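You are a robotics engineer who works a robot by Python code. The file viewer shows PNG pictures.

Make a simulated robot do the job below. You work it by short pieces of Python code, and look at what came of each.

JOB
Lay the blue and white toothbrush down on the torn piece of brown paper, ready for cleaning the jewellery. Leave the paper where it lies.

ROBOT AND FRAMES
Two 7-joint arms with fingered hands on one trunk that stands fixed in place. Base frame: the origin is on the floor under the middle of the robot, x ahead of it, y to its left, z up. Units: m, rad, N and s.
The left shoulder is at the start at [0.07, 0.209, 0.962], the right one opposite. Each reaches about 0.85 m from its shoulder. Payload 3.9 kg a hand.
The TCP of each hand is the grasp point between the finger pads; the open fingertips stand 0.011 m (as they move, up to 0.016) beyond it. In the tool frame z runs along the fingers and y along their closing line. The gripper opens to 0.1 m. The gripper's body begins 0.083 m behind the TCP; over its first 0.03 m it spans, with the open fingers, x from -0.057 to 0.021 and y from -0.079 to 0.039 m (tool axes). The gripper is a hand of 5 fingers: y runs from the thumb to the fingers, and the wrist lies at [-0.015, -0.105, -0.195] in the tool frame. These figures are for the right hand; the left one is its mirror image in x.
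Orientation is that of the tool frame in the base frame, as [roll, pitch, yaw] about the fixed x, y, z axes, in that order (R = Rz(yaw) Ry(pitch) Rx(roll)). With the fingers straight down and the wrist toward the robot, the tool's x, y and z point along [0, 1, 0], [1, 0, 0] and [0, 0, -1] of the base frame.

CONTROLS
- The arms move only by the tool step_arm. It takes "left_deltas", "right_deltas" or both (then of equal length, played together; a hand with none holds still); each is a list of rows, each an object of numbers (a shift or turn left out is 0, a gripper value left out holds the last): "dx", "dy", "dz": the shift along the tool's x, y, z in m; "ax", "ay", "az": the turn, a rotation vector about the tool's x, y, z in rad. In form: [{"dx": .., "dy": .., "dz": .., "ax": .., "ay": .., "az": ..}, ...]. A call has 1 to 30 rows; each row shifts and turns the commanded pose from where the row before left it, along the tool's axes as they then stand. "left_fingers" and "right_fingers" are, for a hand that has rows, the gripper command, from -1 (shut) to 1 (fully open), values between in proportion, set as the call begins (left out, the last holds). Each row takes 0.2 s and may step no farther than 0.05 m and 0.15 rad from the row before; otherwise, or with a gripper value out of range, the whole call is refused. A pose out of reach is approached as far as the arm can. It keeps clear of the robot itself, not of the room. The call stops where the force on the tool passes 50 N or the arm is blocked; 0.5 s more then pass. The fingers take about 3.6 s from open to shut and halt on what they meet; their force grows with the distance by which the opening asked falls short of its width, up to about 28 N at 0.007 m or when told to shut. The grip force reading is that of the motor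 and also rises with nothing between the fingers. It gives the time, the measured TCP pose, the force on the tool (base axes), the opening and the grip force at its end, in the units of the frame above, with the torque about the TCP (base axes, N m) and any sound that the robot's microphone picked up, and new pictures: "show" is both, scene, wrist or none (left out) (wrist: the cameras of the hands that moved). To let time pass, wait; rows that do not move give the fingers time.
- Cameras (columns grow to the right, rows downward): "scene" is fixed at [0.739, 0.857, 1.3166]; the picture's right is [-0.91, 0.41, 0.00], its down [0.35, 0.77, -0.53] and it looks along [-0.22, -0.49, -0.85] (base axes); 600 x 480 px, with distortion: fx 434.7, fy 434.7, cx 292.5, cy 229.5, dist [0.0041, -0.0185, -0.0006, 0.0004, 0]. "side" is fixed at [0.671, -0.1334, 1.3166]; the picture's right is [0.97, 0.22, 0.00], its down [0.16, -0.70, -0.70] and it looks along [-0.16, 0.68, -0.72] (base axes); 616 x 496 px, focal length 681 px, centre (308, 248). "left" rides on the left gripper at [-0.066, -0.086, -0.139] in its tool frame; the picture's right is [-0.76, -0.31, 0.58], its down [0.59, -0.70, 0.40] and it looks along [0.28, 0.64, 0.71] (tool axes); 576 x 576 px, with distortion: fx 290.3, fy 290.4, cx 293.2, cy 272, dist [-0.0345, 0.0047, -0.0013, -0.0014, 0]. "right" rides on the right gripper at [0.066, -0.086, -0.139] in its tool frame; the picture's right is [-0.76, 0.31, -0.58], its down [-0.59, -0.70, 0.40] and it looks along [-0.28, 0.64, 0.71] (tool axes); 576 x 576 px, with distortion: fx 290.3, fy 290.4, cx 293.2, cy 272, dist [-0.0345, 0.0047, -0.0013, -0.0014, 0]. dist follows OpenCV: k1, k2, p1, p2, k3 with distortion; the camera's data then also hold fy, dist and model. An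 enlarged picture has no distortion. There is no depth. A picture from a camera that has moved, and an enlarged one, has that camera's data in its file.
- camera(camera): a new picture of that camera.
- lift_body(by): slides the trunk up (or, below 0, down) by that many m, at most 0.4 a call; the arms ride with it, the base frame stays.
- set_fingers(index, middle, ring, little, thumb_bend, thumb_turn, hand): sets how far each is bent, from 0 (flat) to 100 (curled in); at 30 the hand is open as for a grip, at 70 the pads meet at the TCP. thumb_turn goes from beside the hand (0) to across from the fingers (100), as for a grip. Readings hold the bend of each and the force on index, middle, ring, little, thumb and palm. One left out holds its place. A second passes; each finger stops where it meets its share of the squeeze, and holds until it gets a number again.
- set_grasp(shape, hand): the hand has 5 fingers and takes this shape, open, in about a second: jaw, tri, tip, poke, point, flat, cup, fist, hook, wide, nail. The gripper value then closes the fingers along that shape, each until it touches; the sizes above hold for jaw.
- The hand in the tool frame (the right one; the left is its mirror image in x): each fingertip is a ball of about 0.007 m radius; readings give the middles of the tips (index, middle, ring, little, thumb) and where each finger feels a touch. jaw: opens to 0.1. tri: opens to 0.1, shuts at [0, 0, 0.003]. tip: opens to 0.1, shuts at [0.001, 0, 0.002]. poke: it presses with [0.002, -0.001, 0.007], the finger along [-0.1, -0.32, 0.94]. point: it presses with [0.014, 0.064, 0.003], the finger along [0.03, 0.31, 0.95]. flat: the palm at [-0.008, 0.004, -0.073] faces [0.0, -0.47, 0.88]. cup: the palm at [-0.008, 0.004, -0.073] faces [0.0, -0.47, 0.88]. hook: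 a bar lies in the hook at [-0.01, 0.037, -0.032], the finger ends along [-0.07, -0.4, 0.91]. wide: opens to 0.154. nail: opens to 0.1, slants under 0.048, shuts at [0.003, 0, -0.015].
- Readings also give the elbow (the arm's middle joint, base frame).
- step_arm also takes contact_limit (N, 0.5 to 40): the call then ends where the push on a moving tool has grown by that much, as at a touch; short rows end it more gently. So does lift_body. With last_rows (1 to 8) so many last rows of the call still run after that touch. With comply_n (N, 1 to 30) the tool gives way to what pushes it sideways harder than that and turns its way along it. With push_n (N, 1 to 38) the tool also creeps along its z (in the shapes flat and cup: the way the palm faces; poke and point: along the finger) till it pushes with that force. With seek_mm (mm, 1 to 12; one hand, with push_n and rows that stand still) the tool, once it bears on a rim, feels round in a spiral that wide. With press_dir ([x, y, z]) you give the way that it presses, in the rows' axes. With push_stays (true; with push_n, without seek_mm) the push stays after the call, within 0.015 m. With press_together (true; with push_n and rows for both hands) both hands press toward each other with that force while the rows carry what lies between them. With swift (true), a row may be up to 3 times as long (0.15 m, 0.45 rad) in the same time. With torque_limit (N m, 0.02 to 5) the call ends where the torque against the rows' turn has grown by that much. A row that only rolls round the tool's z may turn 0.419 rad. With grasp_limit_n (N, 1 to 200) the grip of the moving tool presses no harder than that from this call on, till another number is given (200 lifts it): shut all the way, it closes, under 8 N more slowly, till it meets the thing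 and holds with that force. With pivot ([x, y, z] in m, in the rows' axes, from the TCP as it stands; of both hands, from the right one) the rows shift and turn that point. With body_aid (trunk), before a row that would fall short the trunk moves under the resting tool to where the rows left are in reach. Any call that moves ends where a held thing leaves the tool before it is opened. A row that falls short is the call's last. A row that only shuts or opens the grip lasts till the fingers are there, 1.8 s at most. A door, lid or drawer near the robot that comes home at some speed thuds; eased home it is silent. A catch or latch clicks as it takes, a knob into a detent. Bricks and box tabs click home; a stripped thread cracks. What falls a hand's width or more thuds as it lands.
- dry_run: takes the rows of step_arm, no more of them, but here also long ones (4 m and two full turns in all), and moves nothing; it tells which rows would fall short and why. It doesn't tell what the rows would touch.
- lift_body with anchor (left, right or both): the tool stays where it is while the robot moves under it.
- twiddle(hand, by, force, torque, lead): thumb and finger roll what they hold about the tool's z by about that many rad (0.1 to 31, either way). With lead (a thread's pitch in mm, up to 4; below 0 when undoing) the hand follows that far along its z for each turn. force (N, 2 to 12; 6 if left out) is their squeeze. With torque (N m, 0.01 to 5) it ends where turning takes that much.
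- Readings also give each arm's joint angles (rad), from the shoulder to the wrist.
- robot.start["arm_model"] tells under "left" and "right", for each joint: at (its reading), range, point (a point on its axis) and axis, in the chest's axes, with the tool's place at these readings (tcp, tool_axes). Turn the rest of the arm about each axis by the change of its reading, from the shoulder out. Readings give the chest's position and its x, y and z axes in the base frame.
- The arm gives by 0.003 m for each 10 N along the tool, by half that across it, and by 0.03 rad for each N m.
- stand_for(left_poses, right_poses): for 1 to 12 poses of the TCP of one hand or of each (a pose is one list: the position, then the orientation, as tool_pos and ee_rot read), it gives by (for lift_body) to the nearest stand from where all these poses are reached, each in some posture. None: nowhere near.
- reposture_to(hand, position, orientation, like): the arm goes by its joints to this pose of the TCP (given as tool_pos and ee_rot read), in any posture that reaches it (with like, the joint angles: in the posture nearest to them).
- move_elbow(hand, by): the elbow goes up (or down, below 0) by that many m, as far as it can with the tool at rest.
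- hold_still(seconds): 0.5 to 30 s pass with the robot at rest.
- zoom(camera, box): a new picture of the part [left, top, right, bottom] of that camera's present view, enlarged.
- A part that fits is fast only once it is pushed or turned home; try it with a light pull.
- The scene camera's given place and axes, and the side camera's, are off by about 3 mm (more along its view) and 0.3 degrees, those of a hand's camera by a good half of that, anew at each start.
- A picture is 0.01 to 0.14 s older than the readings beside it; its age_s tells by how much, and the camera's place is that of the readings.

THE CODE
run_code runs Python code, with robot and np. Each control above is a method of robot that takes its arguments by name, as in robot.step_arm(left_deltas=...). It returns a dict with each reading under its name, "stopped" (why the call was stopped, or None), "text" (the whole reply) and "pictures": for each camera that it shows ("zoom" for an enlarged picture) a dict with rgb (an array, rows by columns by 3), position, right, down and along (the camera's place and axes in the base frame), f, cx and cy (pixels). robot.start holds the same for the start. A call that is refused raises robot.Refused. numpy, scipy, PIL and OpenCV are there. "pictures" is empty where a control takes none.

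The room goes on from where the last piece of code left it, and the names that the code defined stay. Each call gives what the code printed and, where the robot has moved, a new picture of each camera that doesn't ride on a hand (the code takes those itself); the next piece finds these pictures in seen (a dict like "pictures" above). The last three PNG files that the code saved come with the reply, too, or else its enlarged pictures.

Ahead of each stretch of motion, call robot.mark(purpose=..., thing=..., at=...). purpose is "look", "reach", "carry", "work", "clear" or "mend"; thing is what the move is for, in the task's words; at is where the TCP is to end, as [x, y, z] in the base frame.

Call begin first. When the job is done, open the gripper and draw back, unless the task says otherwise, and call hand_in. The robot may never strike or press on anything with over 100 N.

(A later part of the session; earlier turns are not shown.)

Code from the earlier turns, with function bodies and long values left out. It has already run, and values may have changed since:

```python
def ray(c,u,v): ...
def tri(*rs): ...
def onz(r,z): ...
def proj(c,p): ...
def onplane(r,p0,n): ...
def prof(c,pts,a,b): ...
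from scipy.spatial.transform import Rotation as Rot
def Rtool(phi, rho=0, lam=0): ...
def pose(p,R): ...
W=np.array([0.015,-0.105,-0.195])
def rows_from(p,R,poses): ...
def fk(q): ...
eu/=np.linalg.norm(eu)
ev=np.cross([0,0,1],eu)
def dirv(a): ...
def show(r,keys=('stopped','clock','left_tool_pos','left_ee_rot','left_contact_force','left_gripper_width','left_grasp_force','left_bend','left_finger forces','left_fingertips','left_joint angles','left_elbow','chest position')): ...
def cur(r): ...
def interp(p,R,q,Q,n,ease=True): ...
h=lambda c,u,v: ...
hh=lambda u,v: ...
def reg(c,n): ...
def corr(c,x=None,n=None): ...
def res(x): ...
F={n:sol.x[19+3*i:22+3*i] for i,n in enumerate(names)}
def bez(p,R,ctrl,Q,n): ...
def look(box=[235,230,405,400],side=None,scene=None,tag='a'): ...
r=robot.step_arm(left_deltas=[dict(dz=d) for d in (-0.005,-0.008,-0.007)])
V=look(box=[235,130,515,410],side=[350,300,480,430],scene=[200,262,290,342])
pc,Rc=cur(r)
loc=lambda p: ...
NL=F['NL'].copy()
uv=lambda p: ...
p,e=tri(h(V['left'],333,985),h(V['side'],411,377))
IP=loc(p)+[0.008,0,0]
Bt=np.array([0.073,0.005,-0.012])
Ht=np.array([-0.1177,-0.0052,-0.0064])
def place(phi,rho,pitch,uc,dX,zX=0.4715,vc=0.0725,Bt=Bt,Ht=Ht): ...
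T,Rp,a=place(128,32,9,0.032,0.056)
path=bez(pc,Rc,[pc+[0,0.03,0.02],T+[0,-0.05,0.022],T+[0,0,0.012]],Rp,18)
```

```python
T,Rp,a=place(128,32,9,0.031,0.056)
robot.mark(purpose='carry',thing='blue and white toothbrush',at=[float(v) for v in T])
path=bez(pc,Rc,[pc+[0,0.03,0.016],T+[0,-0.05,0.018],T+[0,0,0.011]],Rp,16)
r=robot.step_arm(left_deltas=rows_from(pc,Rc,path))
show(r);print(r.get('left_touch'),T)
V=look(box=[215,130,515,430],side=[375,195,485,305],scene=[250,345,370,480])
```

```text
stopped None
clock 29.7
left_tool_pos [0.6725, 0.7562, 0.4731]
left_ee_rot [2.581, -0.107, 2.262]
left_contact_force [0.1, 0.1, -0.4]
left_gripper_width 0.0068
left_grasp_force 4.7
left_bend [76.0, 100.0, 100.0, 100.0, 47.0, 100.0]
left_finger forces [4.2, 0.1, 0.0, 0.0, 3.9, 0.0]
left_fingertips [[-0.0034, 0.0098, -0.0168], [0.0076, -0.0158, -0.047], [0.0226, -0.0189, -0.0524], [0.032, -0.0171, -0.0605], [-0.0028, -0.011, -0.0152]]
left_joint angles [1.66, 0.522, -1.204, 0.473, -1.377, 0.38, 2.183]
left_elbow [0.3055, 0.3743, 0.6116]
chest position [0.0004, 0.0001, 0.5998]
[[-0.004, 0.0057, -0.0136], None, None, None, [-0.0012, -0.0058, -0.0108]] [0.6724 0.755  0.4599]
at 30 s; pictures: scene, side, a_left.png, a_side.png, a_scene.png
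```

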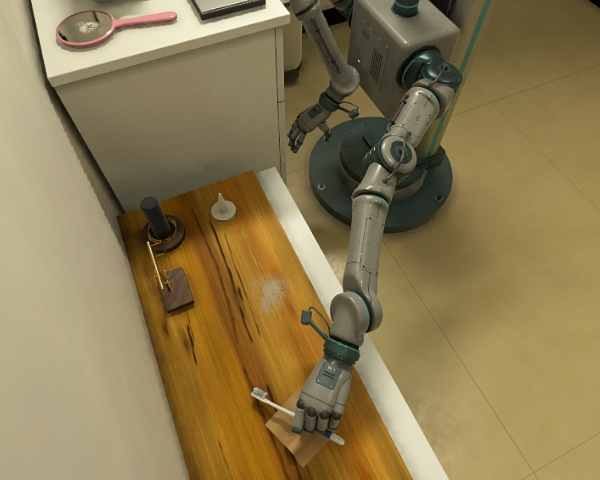

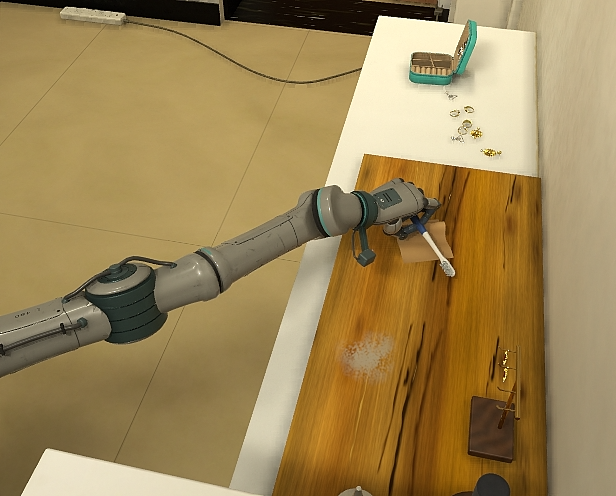

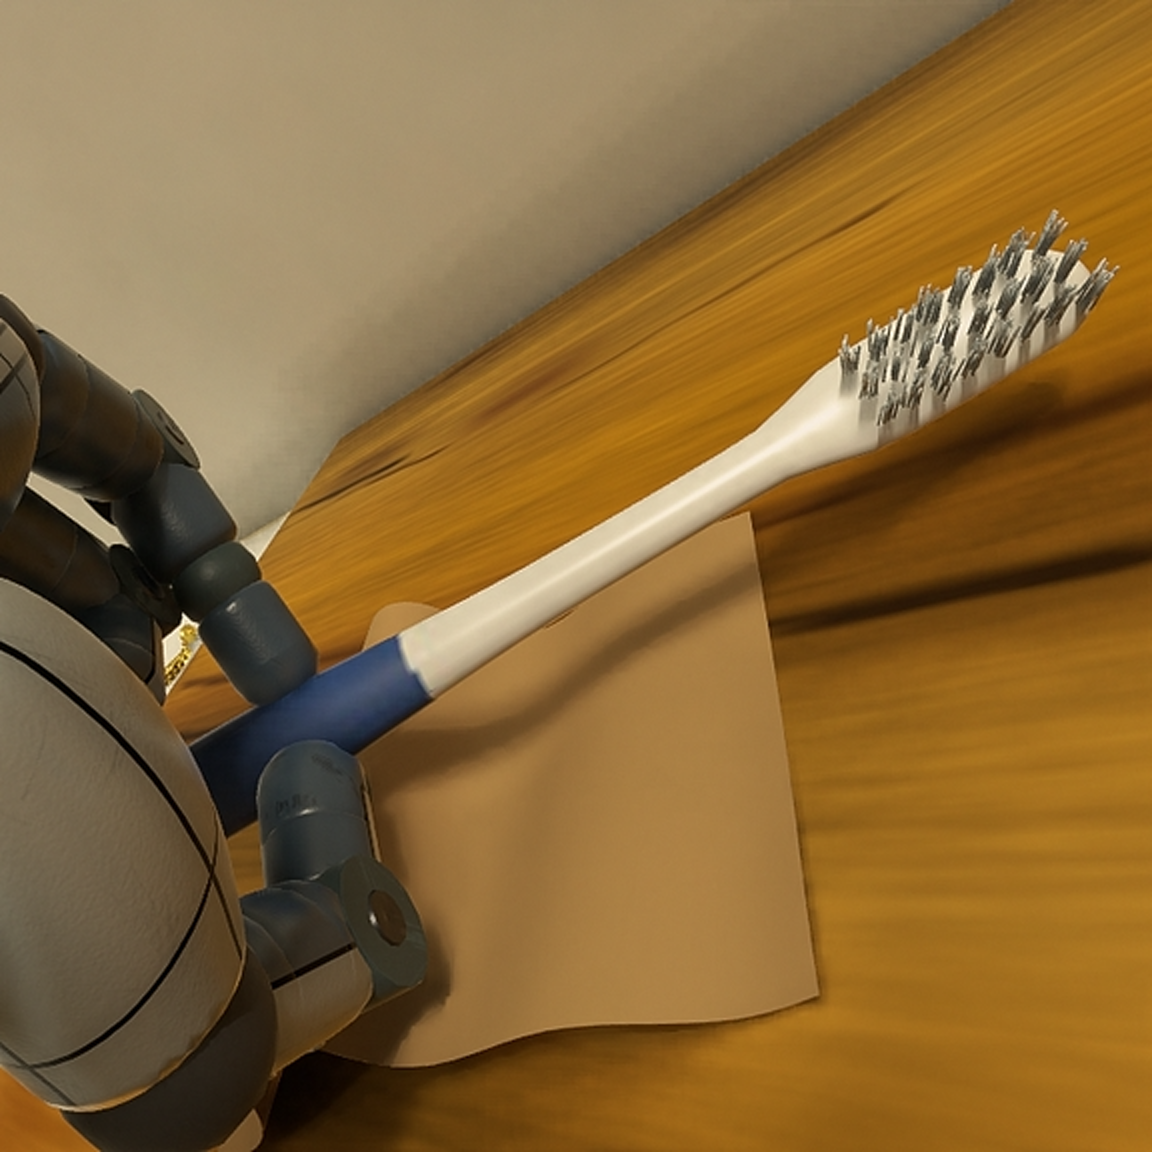

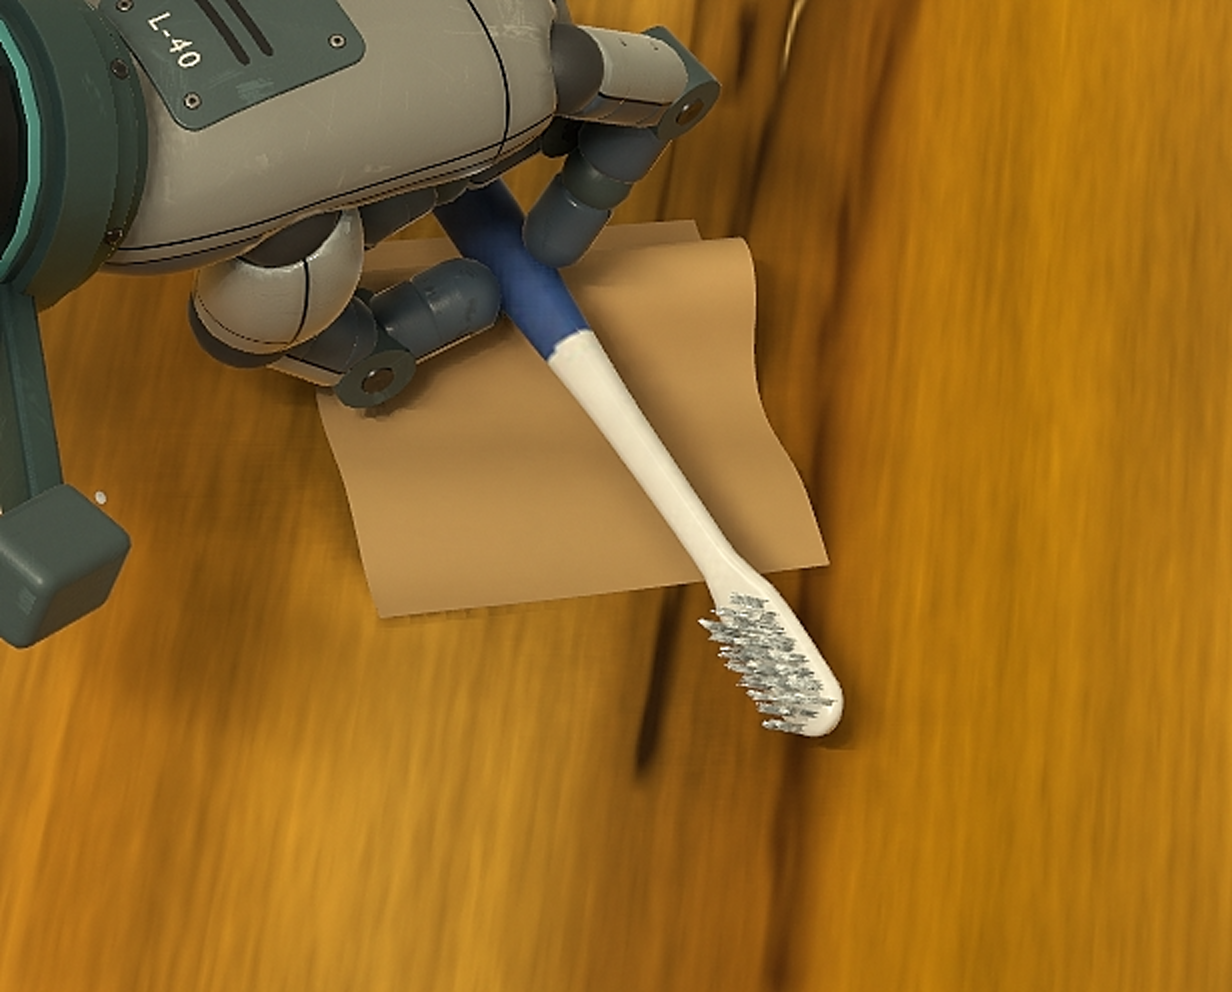

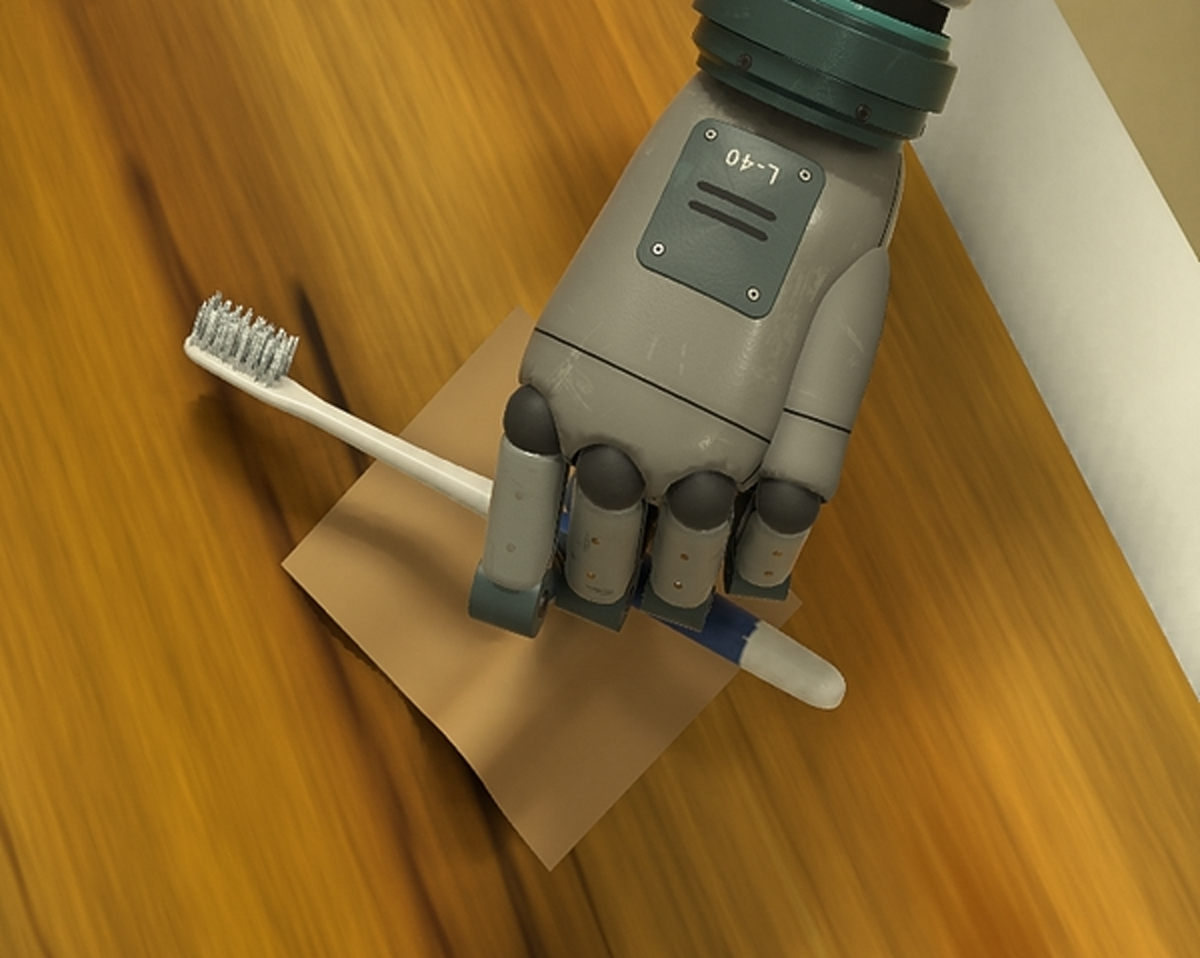

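```python
pc,Rc=cur(r)
for n,obs in [('head end',[('left',1080,272),('side',826,729),('scene',190,342)]),('neck',[('left',770,458),('side',722,569),('scene',312,408)]),('blue neck',[('left',415,666),('side',572,346)]),('IP disc',[('left',387,917),('side',377,380)]),
   ('NL',[('left',819,996),('side',381,617),('scene',518,303)]),('NR',[('left',749,512),('side',830,564),('scene',282,564)])]:
    p,e=tri(*[h(V[c],u,v) for c,u,v in obs]);print(n,p,uv(p),loc(p),np.array(e))
print('right crest',uv(tri(h(V['left'],400,602),h(V['side'],747,243))[0]))
for pt in [(720,1020),(620,1024),(540,1034),(470,1056),(410,1068),(360,1060),(325,1047)]:
    print(pt,uv(onplane(h(V['left'],*pt),NL,eu)))
print('butt',uv(pc+Rc@Bt),'X',uv(pc+Rc@(Bt-0.057*a)),'thumb',uv(pc+Rc@r['left_fingertips'][4]))
```

```text
head end [0.7403 0.6612 0.4611] [ 0.0715 -0.0527  0.0166] [-0.117  -0.0068 -0.0049] [0.0007 0.0005 0.0007]
neck [0.717  0.692  0.4676] [ 0.0602 -0.0157  0.0231] [-0.078  -0.0042 -0.0059] [0.0007 0.0005 0.0003]
blue neck [0.6825 0.735  0.4779] [0.0426 0.0365 0.0334] [-0.022  -0.0011 -0.0092] [0.0005 0.0005]
IP disc [0.6466 0.725  0.4701] [0.0054 0.0394 0.0256] [-0.0078 -0.0349 -0.0193] [0.0003 0.0003]
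NL [0.6549 0.6855 0.445 ] [-0.0003 -0.0005  0.0005] [-0.046  -0.0621 -0.0114] [0.0003 0.0003 0.0001]
NR [0.7386 0.7196 0.4451] [0.09   0.0028 0.0006] [-0.0729  0.0126  0.0319] [0.0002 0.0002 0.0002]
right crest [0.0876 0.0658 0.0246]
(720, 1020) [ 0.      0.0114 -0.0002]
(620, 1024) [0.     0.022  0.0034]
(540, 1034) [0.     0.0322 0.0054]
(470, 1056) [0.    0.044 0.005]
(410, 1068) [-0.     0.054  0.006]
(360, 1060) [0.     0.0596 0.01  ]
(325, 1047) [-0.      0.0621  0.0142]
butt [0.0146 0.1262 0.0491] X [0.0318 0.0727 0.0401] thumb [0.0252 0.0507 0.0353]
at 30 s; pictures: none, as the robot has not moved
```

```python
robot.mark(purpose='carry',thing='blue and white toothbrush',at=[float(v) for v in pc+[0,0,-0.011]])
path=[(pc+[0,0,-z],Rc) for z in (0.003,0.0065,0.009,0.0105)]
r=robot.step_arm(left_deltas=rows_from(pc,Rc,path),contact_limit=2)
show(r);print(r.get('left_touch'))
V=look(box=[215,130,515,430],side=[375,195,485,305],scene=[250,345,370,480])
```

```text
stopped None
clock 30.8
left_tool_pos [0.6723, 0.7565, 0.4619]
left_ee_rot [2.581, -0.106, 2.263]
left_contact_force [-0.4, 0.0, 0.1]
left_gripper_width 0.0063
left_grasp_force 5.3
left_bend [76.0, 100.0, 100.0, 100.0, 47.0, 100.0]
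left_finger forces [4.6, 0.1, 0.0, 0.0, 4.6, 0.0]
left_fingertips [[-0.0037, 0.0092, -0.0151], [0.0076, -0.0158, -0.047], [0.0226, -0.0189, -0.0524], [0.032, -0.0171, -0.0605], [-0.0028, -0.011, -0.0152]]
left_joint angles [1.639, 0.529, -1.185, 0.461, -1.354, 0.365, 2.169]
left_elbow [0.3081, 0.3756, 0.6022]
chest position [0.0004, 0.0002, 0.5998]
[[-0.0042, 0.0067, -0.0124], None, None, None, [-0.0002, -0.006, -0.0102]]
at 31 s; pictures: scene, side, a_left.png, a_side.png, a_scene.png
```

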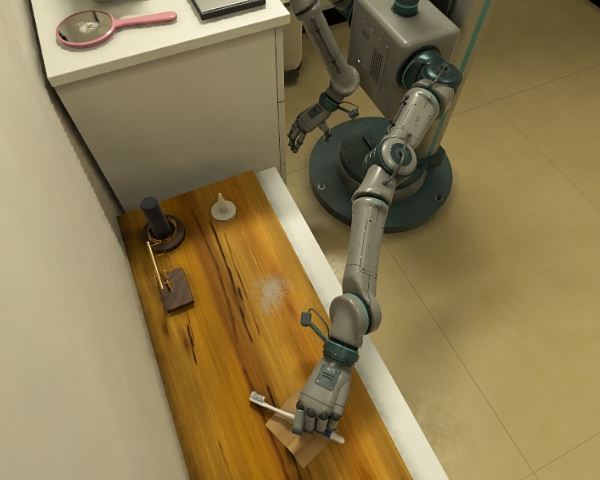

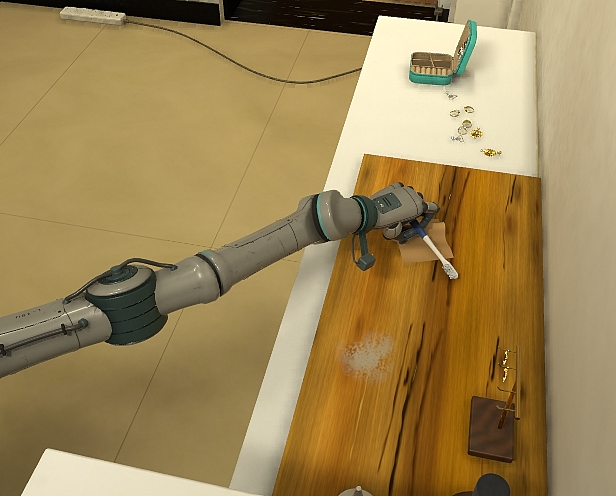

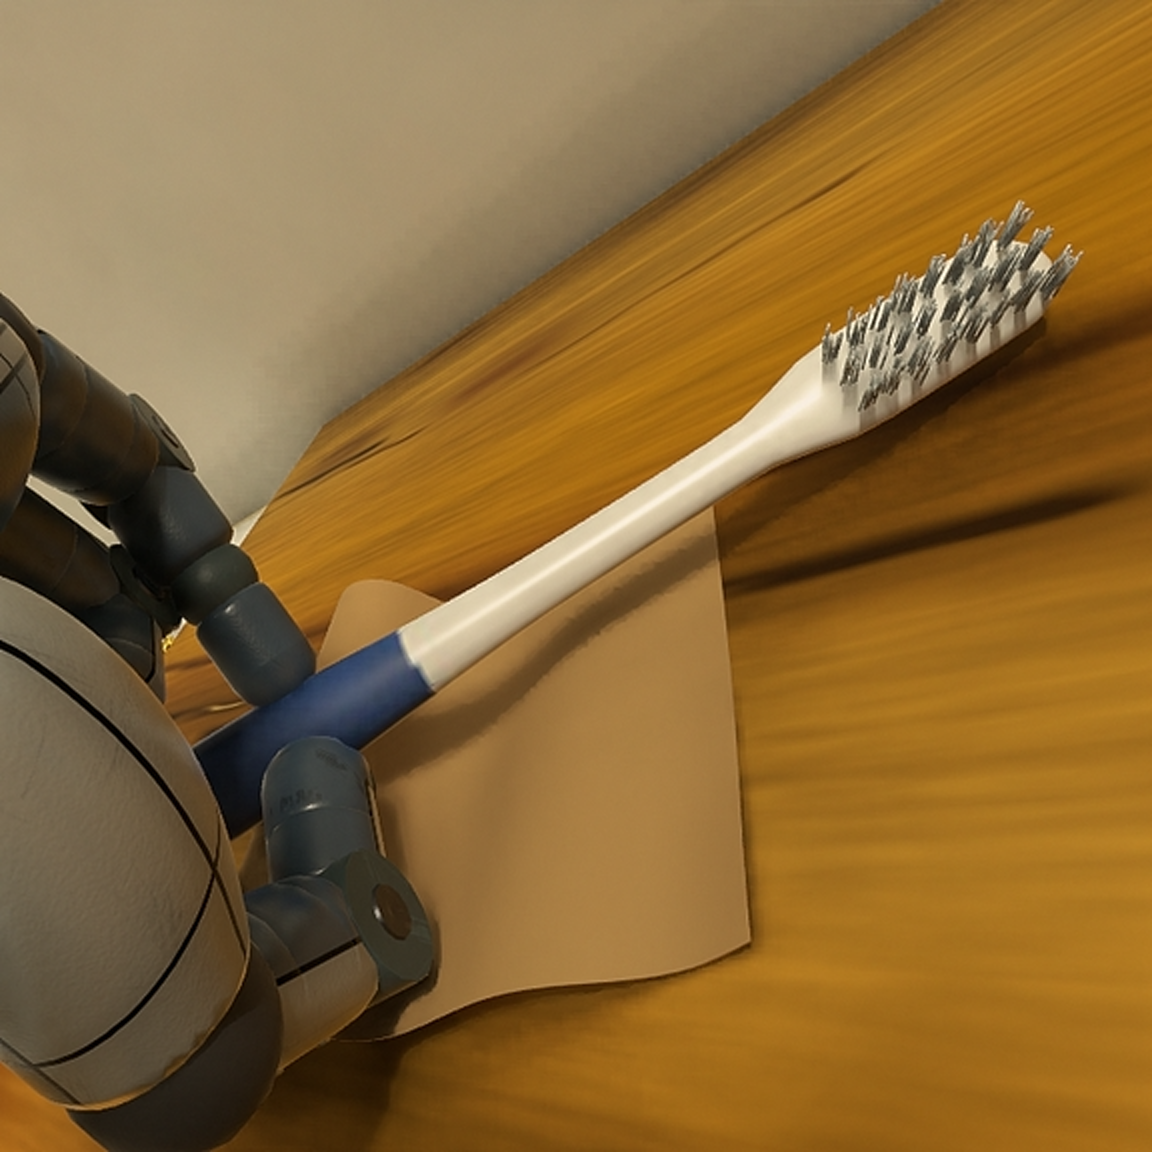

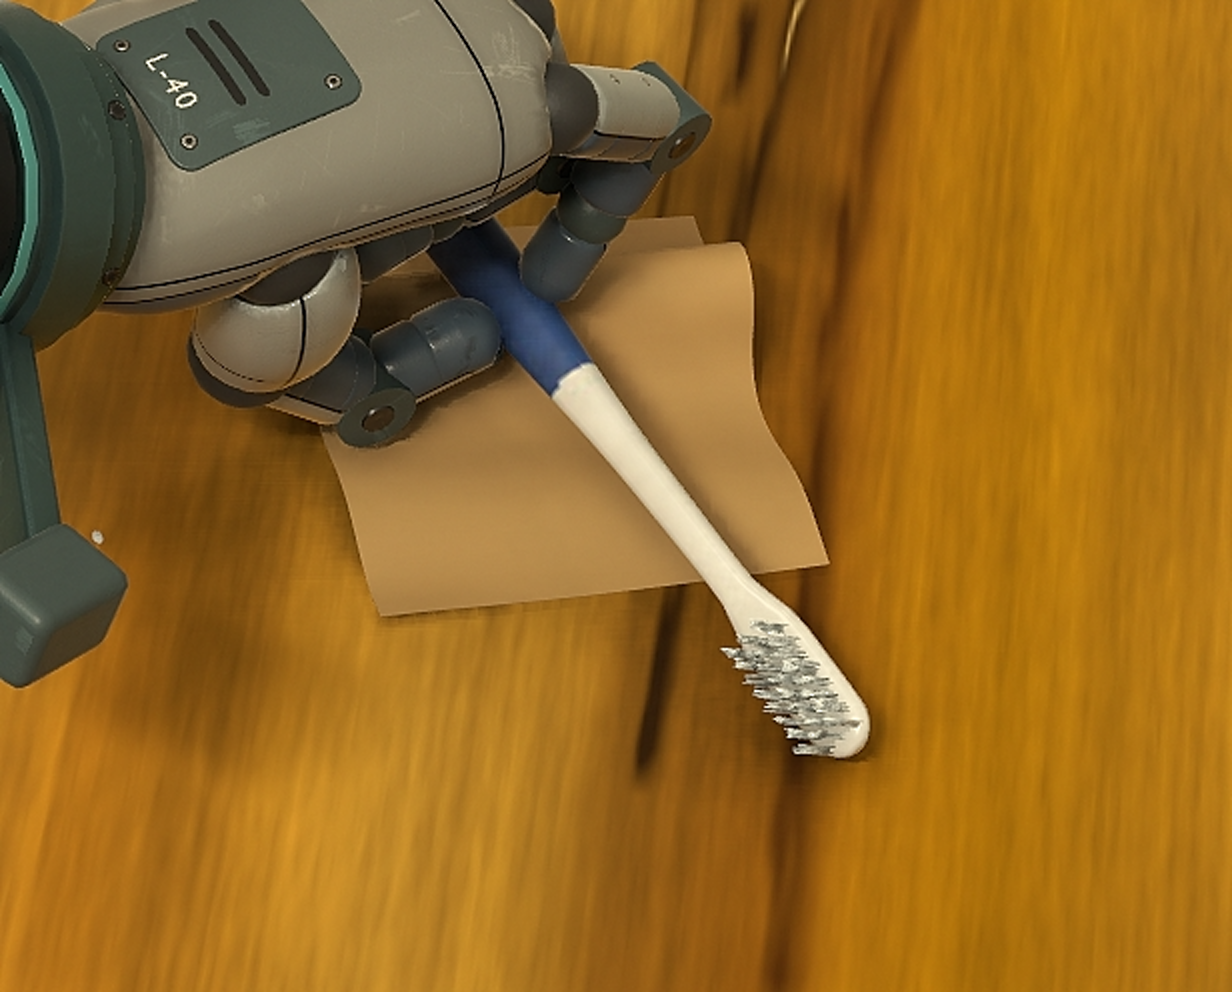

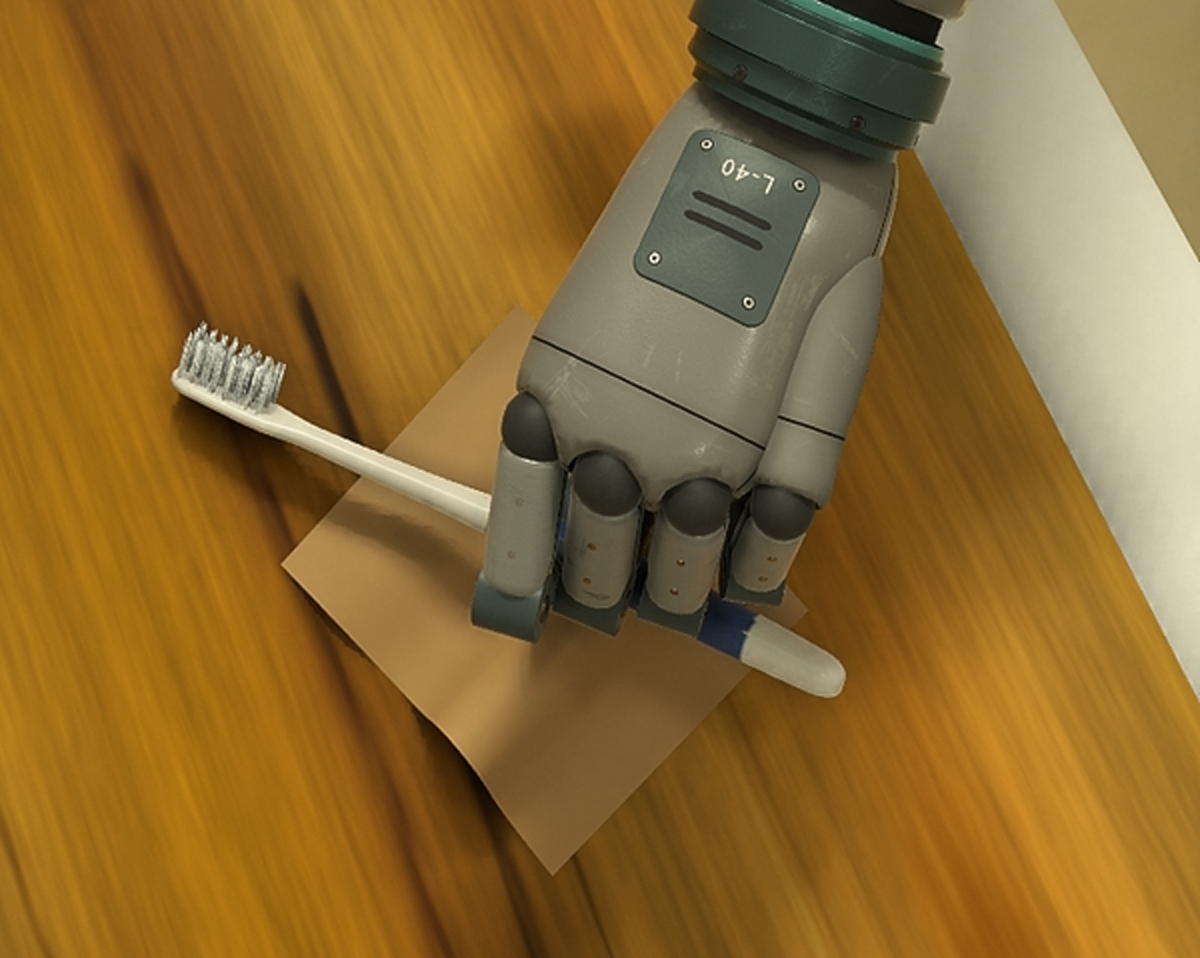

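```python
pc,Rc=cur(r)
robot.mark(purpose='clear',thing='blue and white toothbrush',at=[0.58,0.67,0.56])
path=[(pc+[0,0,z],Rc) for z in (0.0004,0.0016,0.0034,0.0055)]
r=robot.step_arm(left_deltas=rows_from(pc,Rc,path),left_fingers=-0.5)
show(r);print(r.get('left_touch'));print([l for l in r['text'].split('\n') if 'sound' in l or 'heard' in l])
V=look(box=[215,130,515,430],side=[375,195,485,305],scene=[250,345,370,480])
```

```text
stopped None
clock 32.7
left_tool_pos [0.6743, 0.756, 0.4669]
left_ee_rot [2.581, -0.106, 2.263]
left_contact_force [0.3, -0.2, 0.1]
left_gripper_width 0.0251
left_grasp_force 0.1
left_bend [71.0, 91.0, 93.0, 96.0, 48.0, 100.0]
left_finger forces [0.0, 0.0, 0.1, 0.0, 0.1, 0.0]
left_fingertips [[-0.0033, 0.0201, -0.0142], [0.0092, -0.0118, -0.0321], [0.0239, -0.017, -0.041], [0.0332, -0.0154, -0.0494], [-0.0022, -0.0197, -0.0149]]
left_joint angles [1.651, 0.522, -1.194, 0.469, -1.365, 0.372, 2.176]
left_elbow [0.3081, 0.3762, 0.6079]
chest position [0.0004, 0.0001, 0.5998]
None
[]
at 33 s; pictures: scene, side, a_left.png, a_side.png, a_scene.png
```

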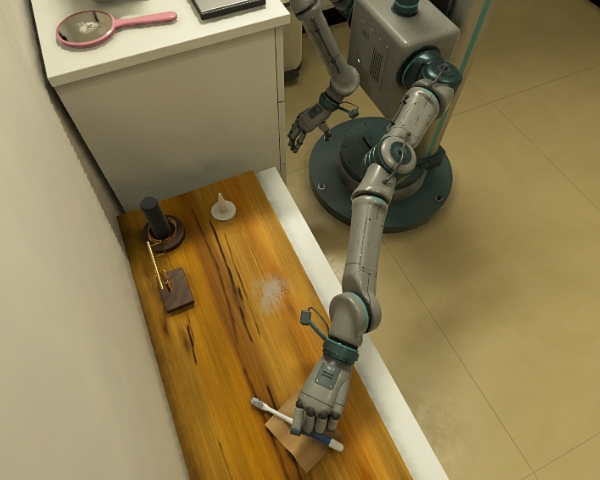

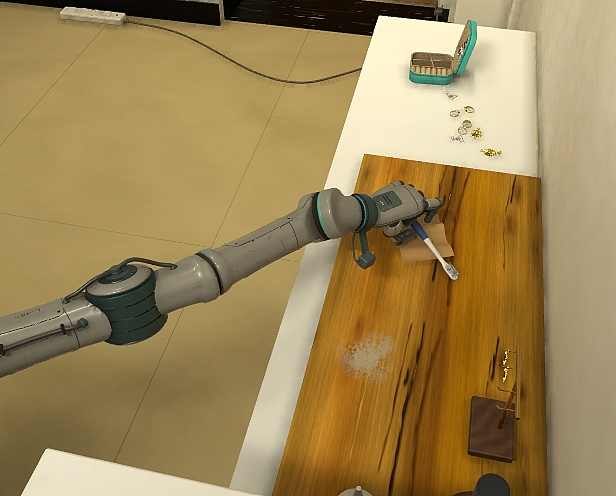

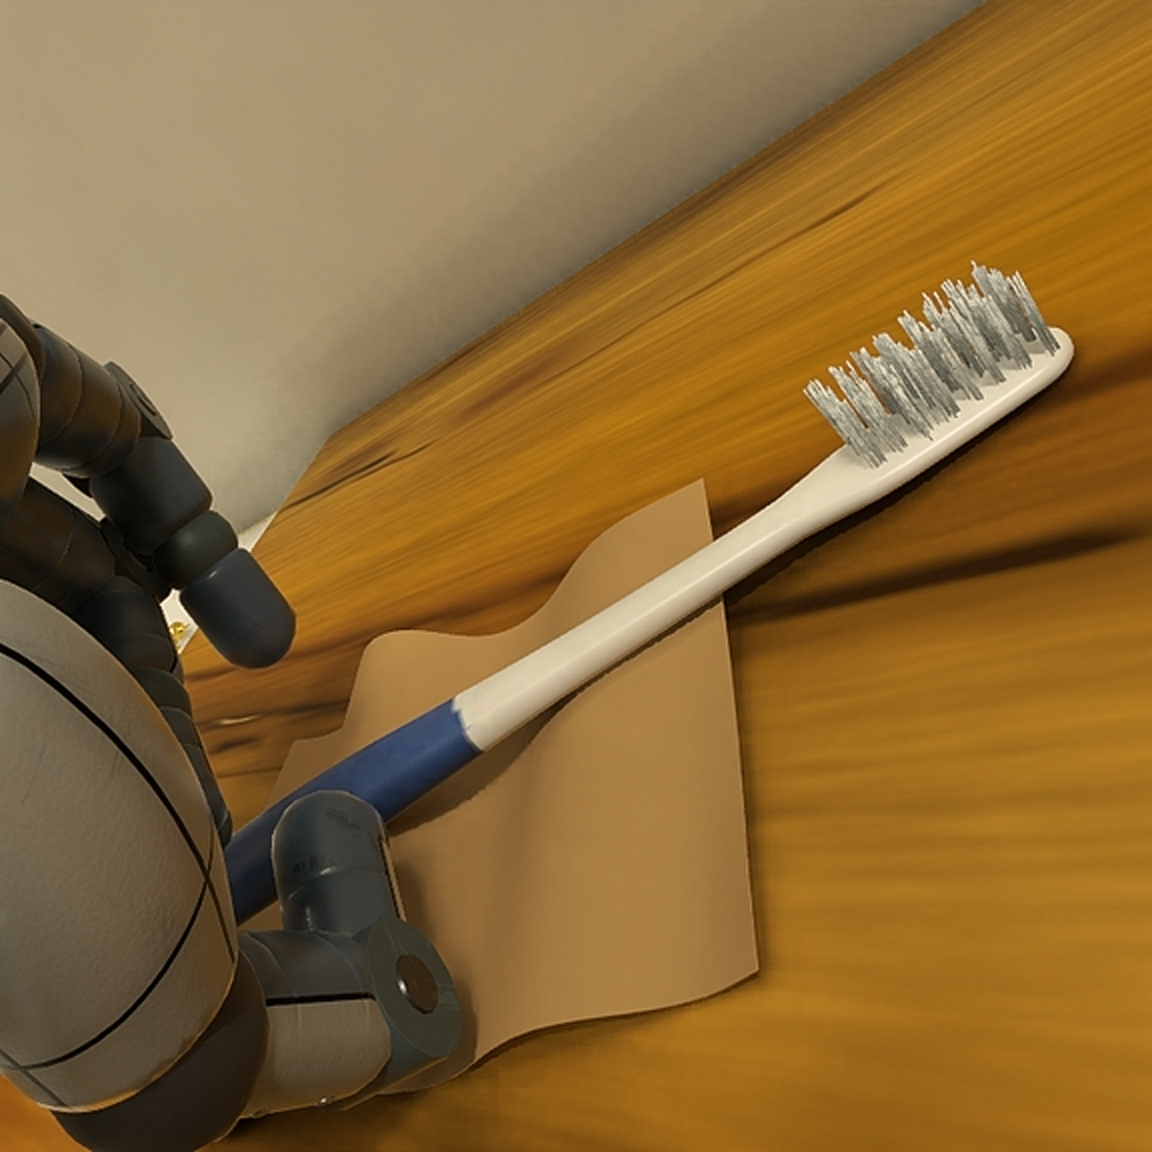

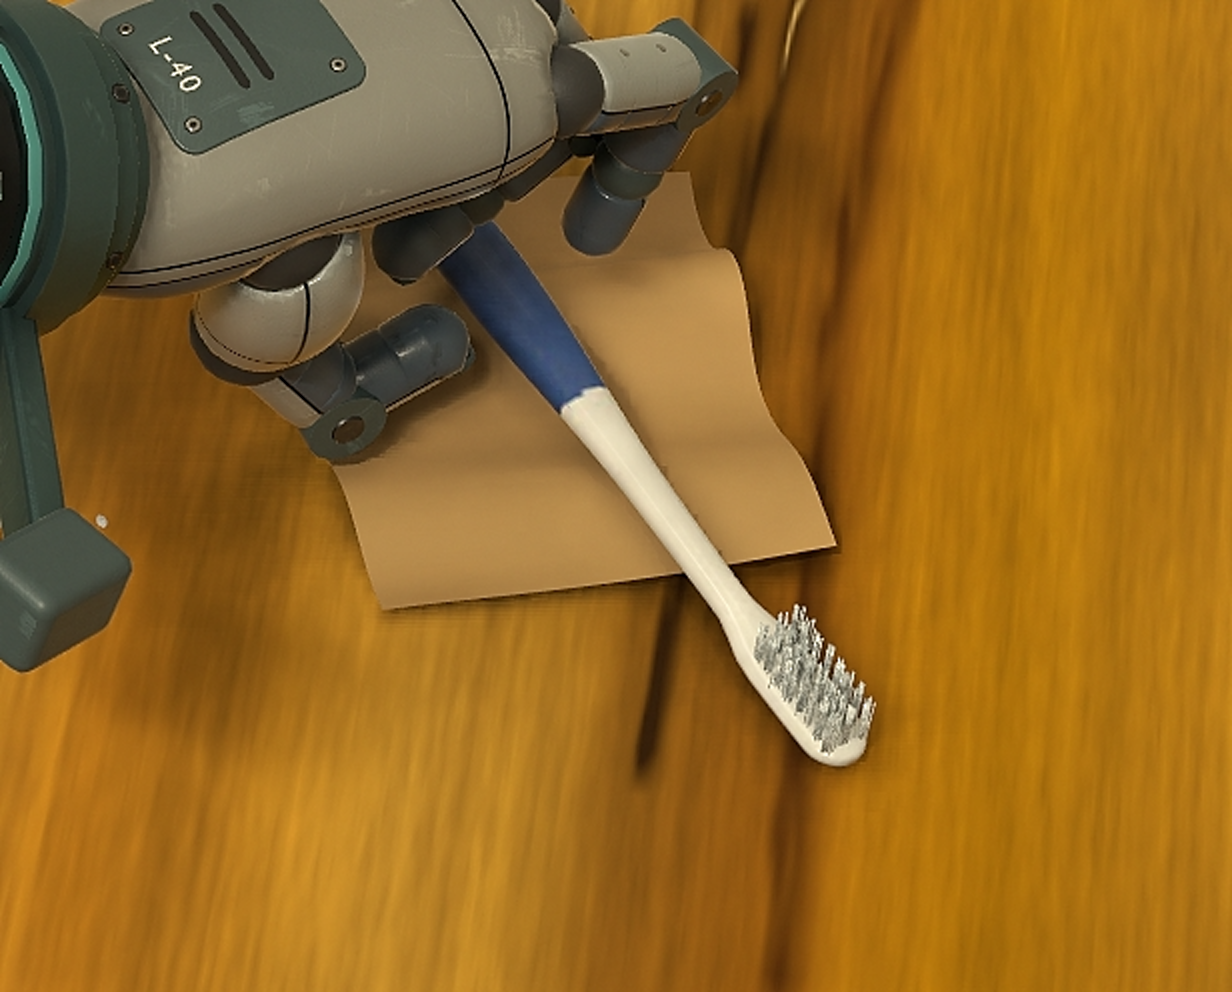

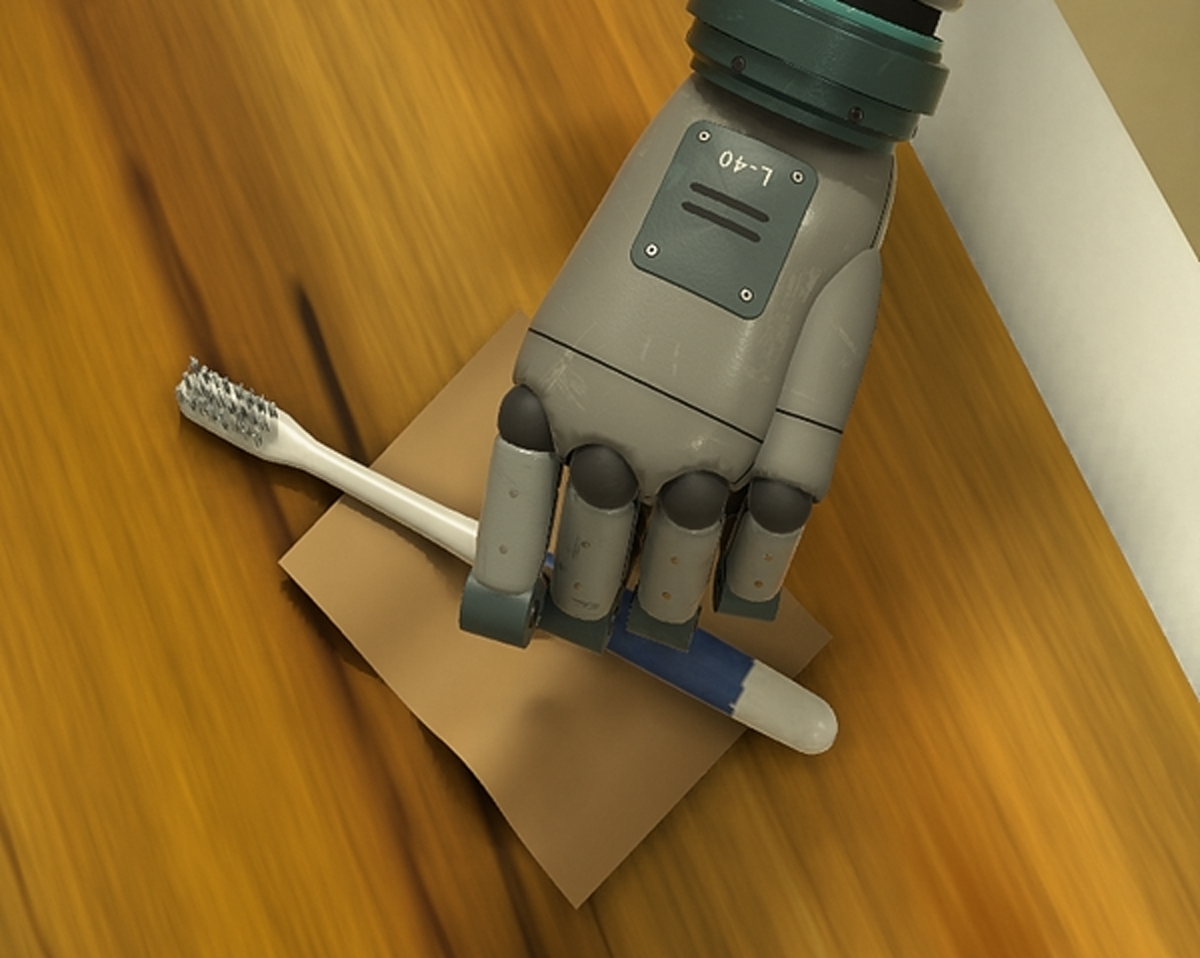

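```python
pc,Rc=cur(r)
E=np.array([0.56,0.645,0.59]);Re=Rtool(122,18,-4)
robot.mark(purpose='clear',thing='blue and white toothbrush',at=[float(v) for v in E])
from math import comb
pts=[pc,pc+[0,0,0.09],E];aa=Rot.from_matrix(Rc.T@Re).as_rotvec()
ts=[0.03,0.08,0.15,0.24,0.35,0.47,0.59,0.7,0.8,0.88,0.94,0.98,1.0]
path=[(sum(comb(2,k)*t**k*(1-t)**(2-k)*pts[k] for k in range(3)),Rc@Rot.from_rotvec(aa*t*t).as_matrix()) for t in ts]
print([round(float(np.linalg.norm(q+Q@W-[0.07,0.2087,0.6])),3) for q,Q in path])
rows=rows_from(pc,Rc,path)
d=robot.dry_run(left_deltas=rows);print(d['text'].split('\n')[0])
if d['text'].startswith('every row'):
    r=robot.step_arm(left_deltas=rows,left_fingers=1)
    show(r)
V=look(box=None,side=[375,195,485,305],scene=[240,370,360,480])
```

```text
[0.623, 0.622, 0.62, 0.616, 0.609, 0.598, 0.584, 0.57, 0.554, 0.541, 0.531, 0.524, 0.52]
every row is in reach
stopped None
clock 35.5
left_tool_pos [0.5569, 0.6438, 0.5907]
left_ee_rot [2.828, -0.069, 2.129]
left_contact_force [0.0, -0.5, 0.2]
left_gripper_width 0.1
left_grasp_force 0.0
left_bend [30.0, 91.0, 93.0, 96.0, 28.0, 97.0]
left_finger forces [0.1, 0.0, 0.0, 0.1, 0.0, 0.0]
left_fingertips [[-0.0007, 0.0547, -0.0008], [0.0092, -0.0118, -0.0321], [0.0239, -0.017, -0.041], [0.0332, -0.0154, -0.0494], [-0.0013, -0.0578, 0.0037]]
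left_joint angles [2.185, 0.023, -1.333, 1.391, -1.672, 0.958, 1.738]
left_elbow [0.3083, 0.2446, 0.7607]
chest position [0.0003, -0.0, 0.5998]
at 36 s; pictures: scene, side, a_side.png, a_scene.png
```

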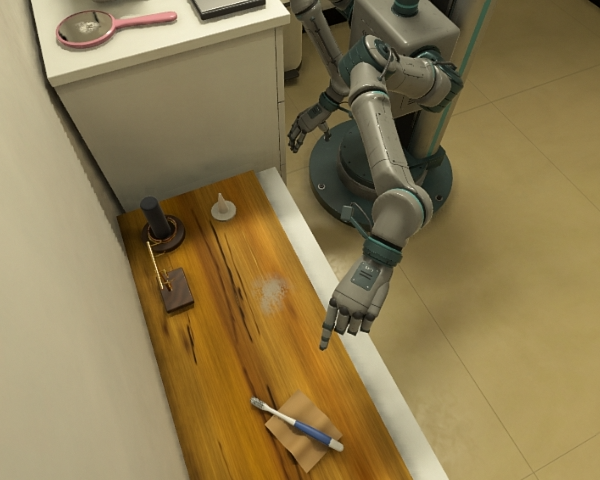

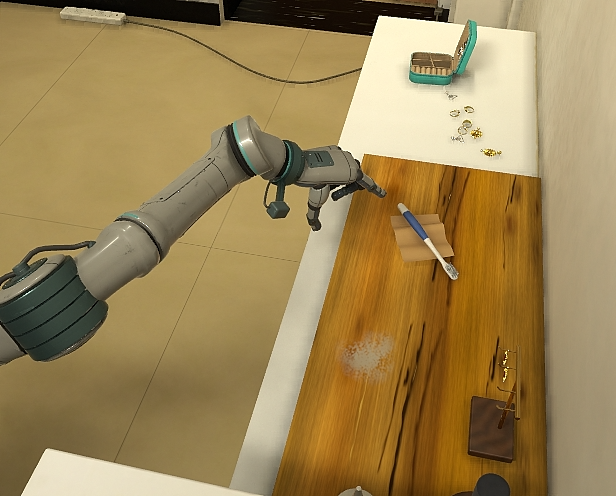

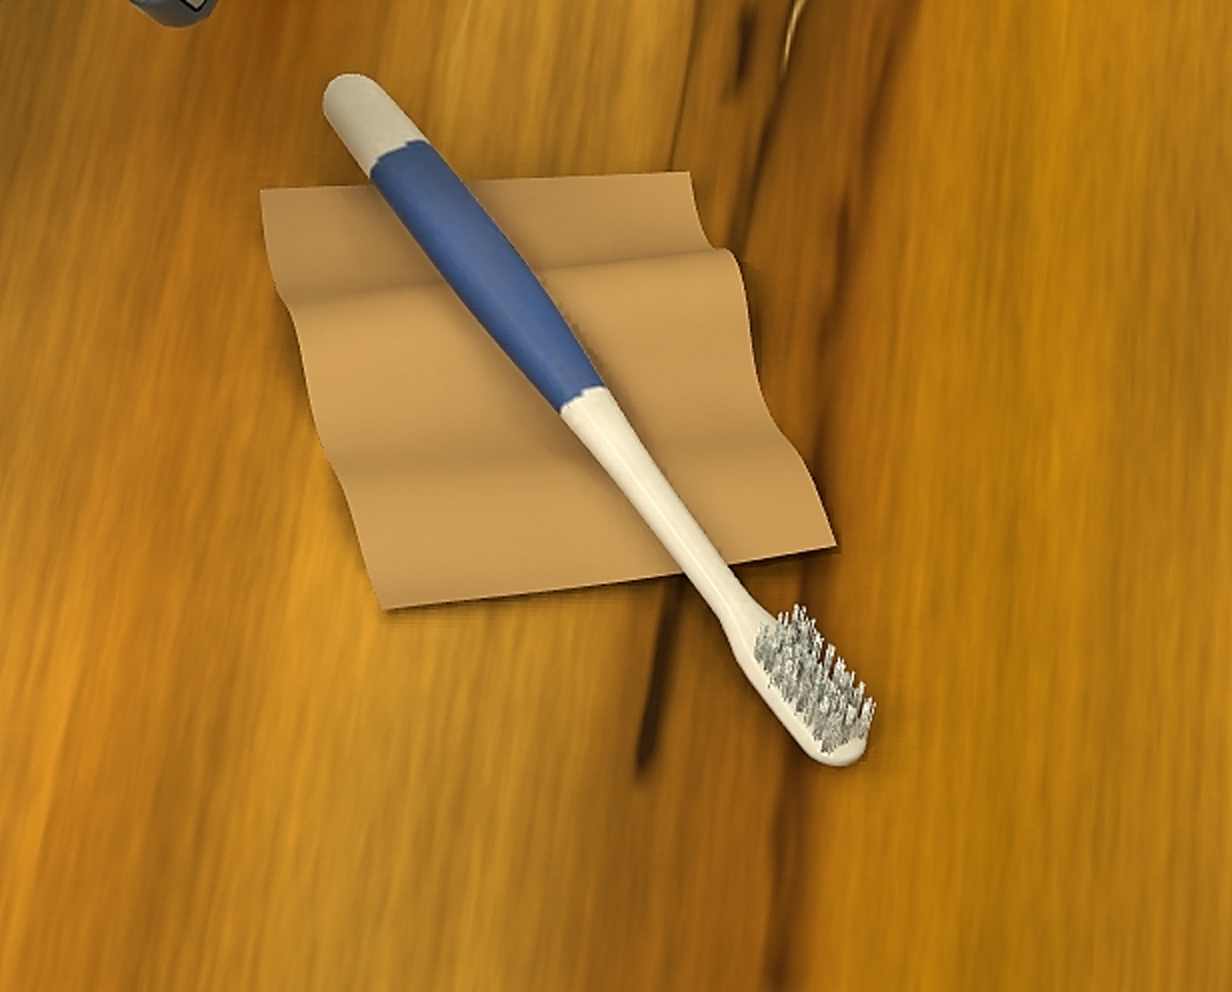

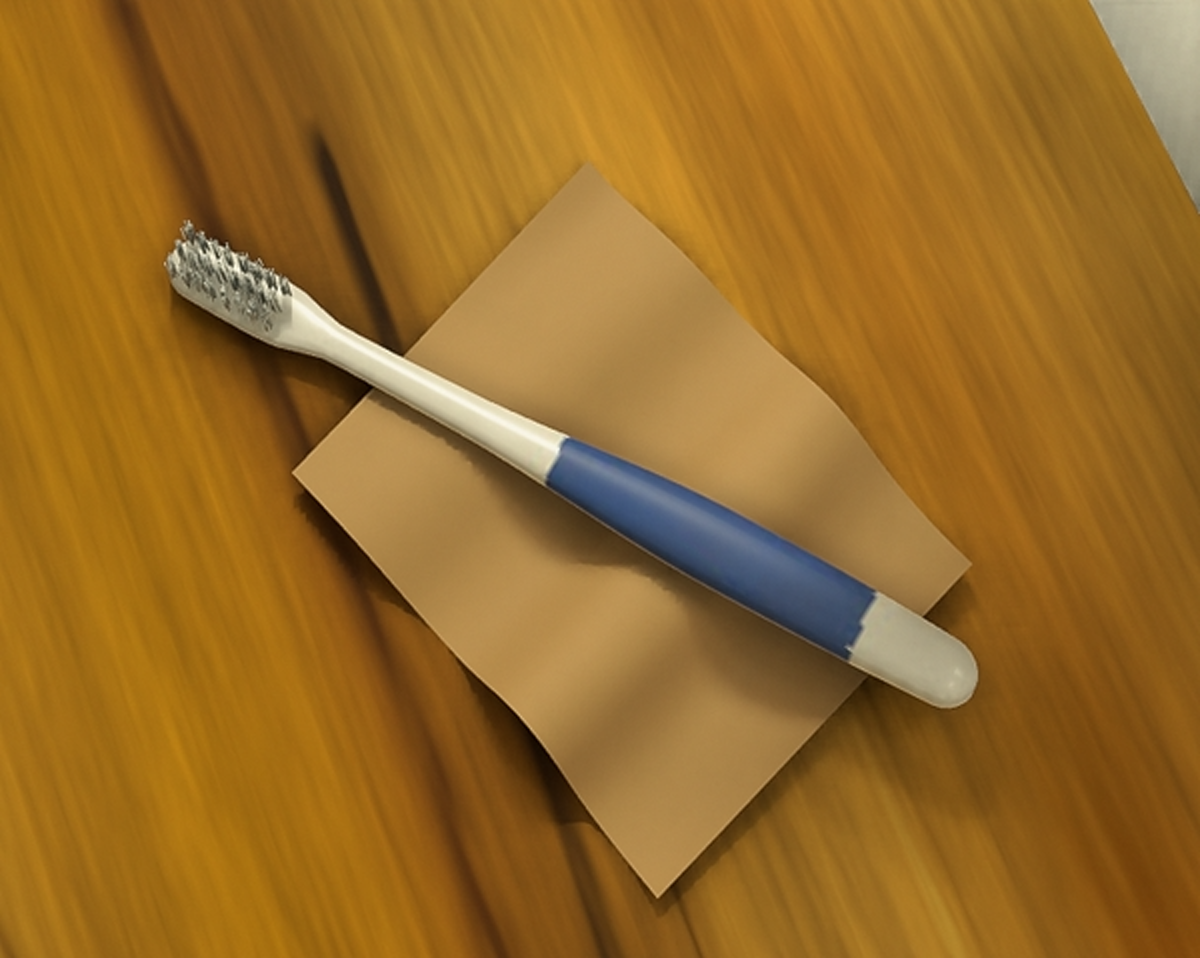

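```python
Q={}
for n,s_,c_ in [('NL',(385,609),(588,163)),('NR',(836,545),(292,473)),('FR',(689,172),(658,898)),('FL',(260,190),(972,565)),('mid',(586,402),(556,462)),('butt',(346,92),(962,690)),('head',(845,757),(176,262))]:
    Q[n],e=tri(h(V['side'],*s_),h(V['scene'],*c_));print(n,uv(Q[n]),(Q[n]-F[n]) if n in F else '')
k=['NL','NR','FR','FL'];c1=np.mean([Q[n] for n in k],0);c0=np.mean([F[n] for n in k],0)
print('paper shift',c1-c0,'brush mid off centre',np.linalg.norm((Q['mid']-c1)[:2]))
v=Q['butt']-Q['head'];print('tilt',np.degrees(np.arcsin(v[2]/np.linalg.norm(v))))
```

```text
NL [0.0009 0.001  0.0013] [0.0005 0.0013 0.0012]
NR [0.0905 0.0028 0.0055] [0.0005 0.0002 0.0051]
FR [0.0905 0.1123 0.0031] [-0.0025  0.0104  0.0034]
FL [0.0005 0.1153 0.0057] [-0.0024  0.011   0.006 ]
mid [0.0496 0.041  0.012 ] 
butt [0.0208 0.1297 0.0175] 
head [ 0.0794 -0.047   0.0007] 
paper shift [-0.001   0.0057  0.0039] brush mid off centre 0.01731999340353134
tilt 5.150751573252911
at 36 s; pictures: none, as the robot has not moved
```

Request:
hand_in()

```text
Handed in.
```

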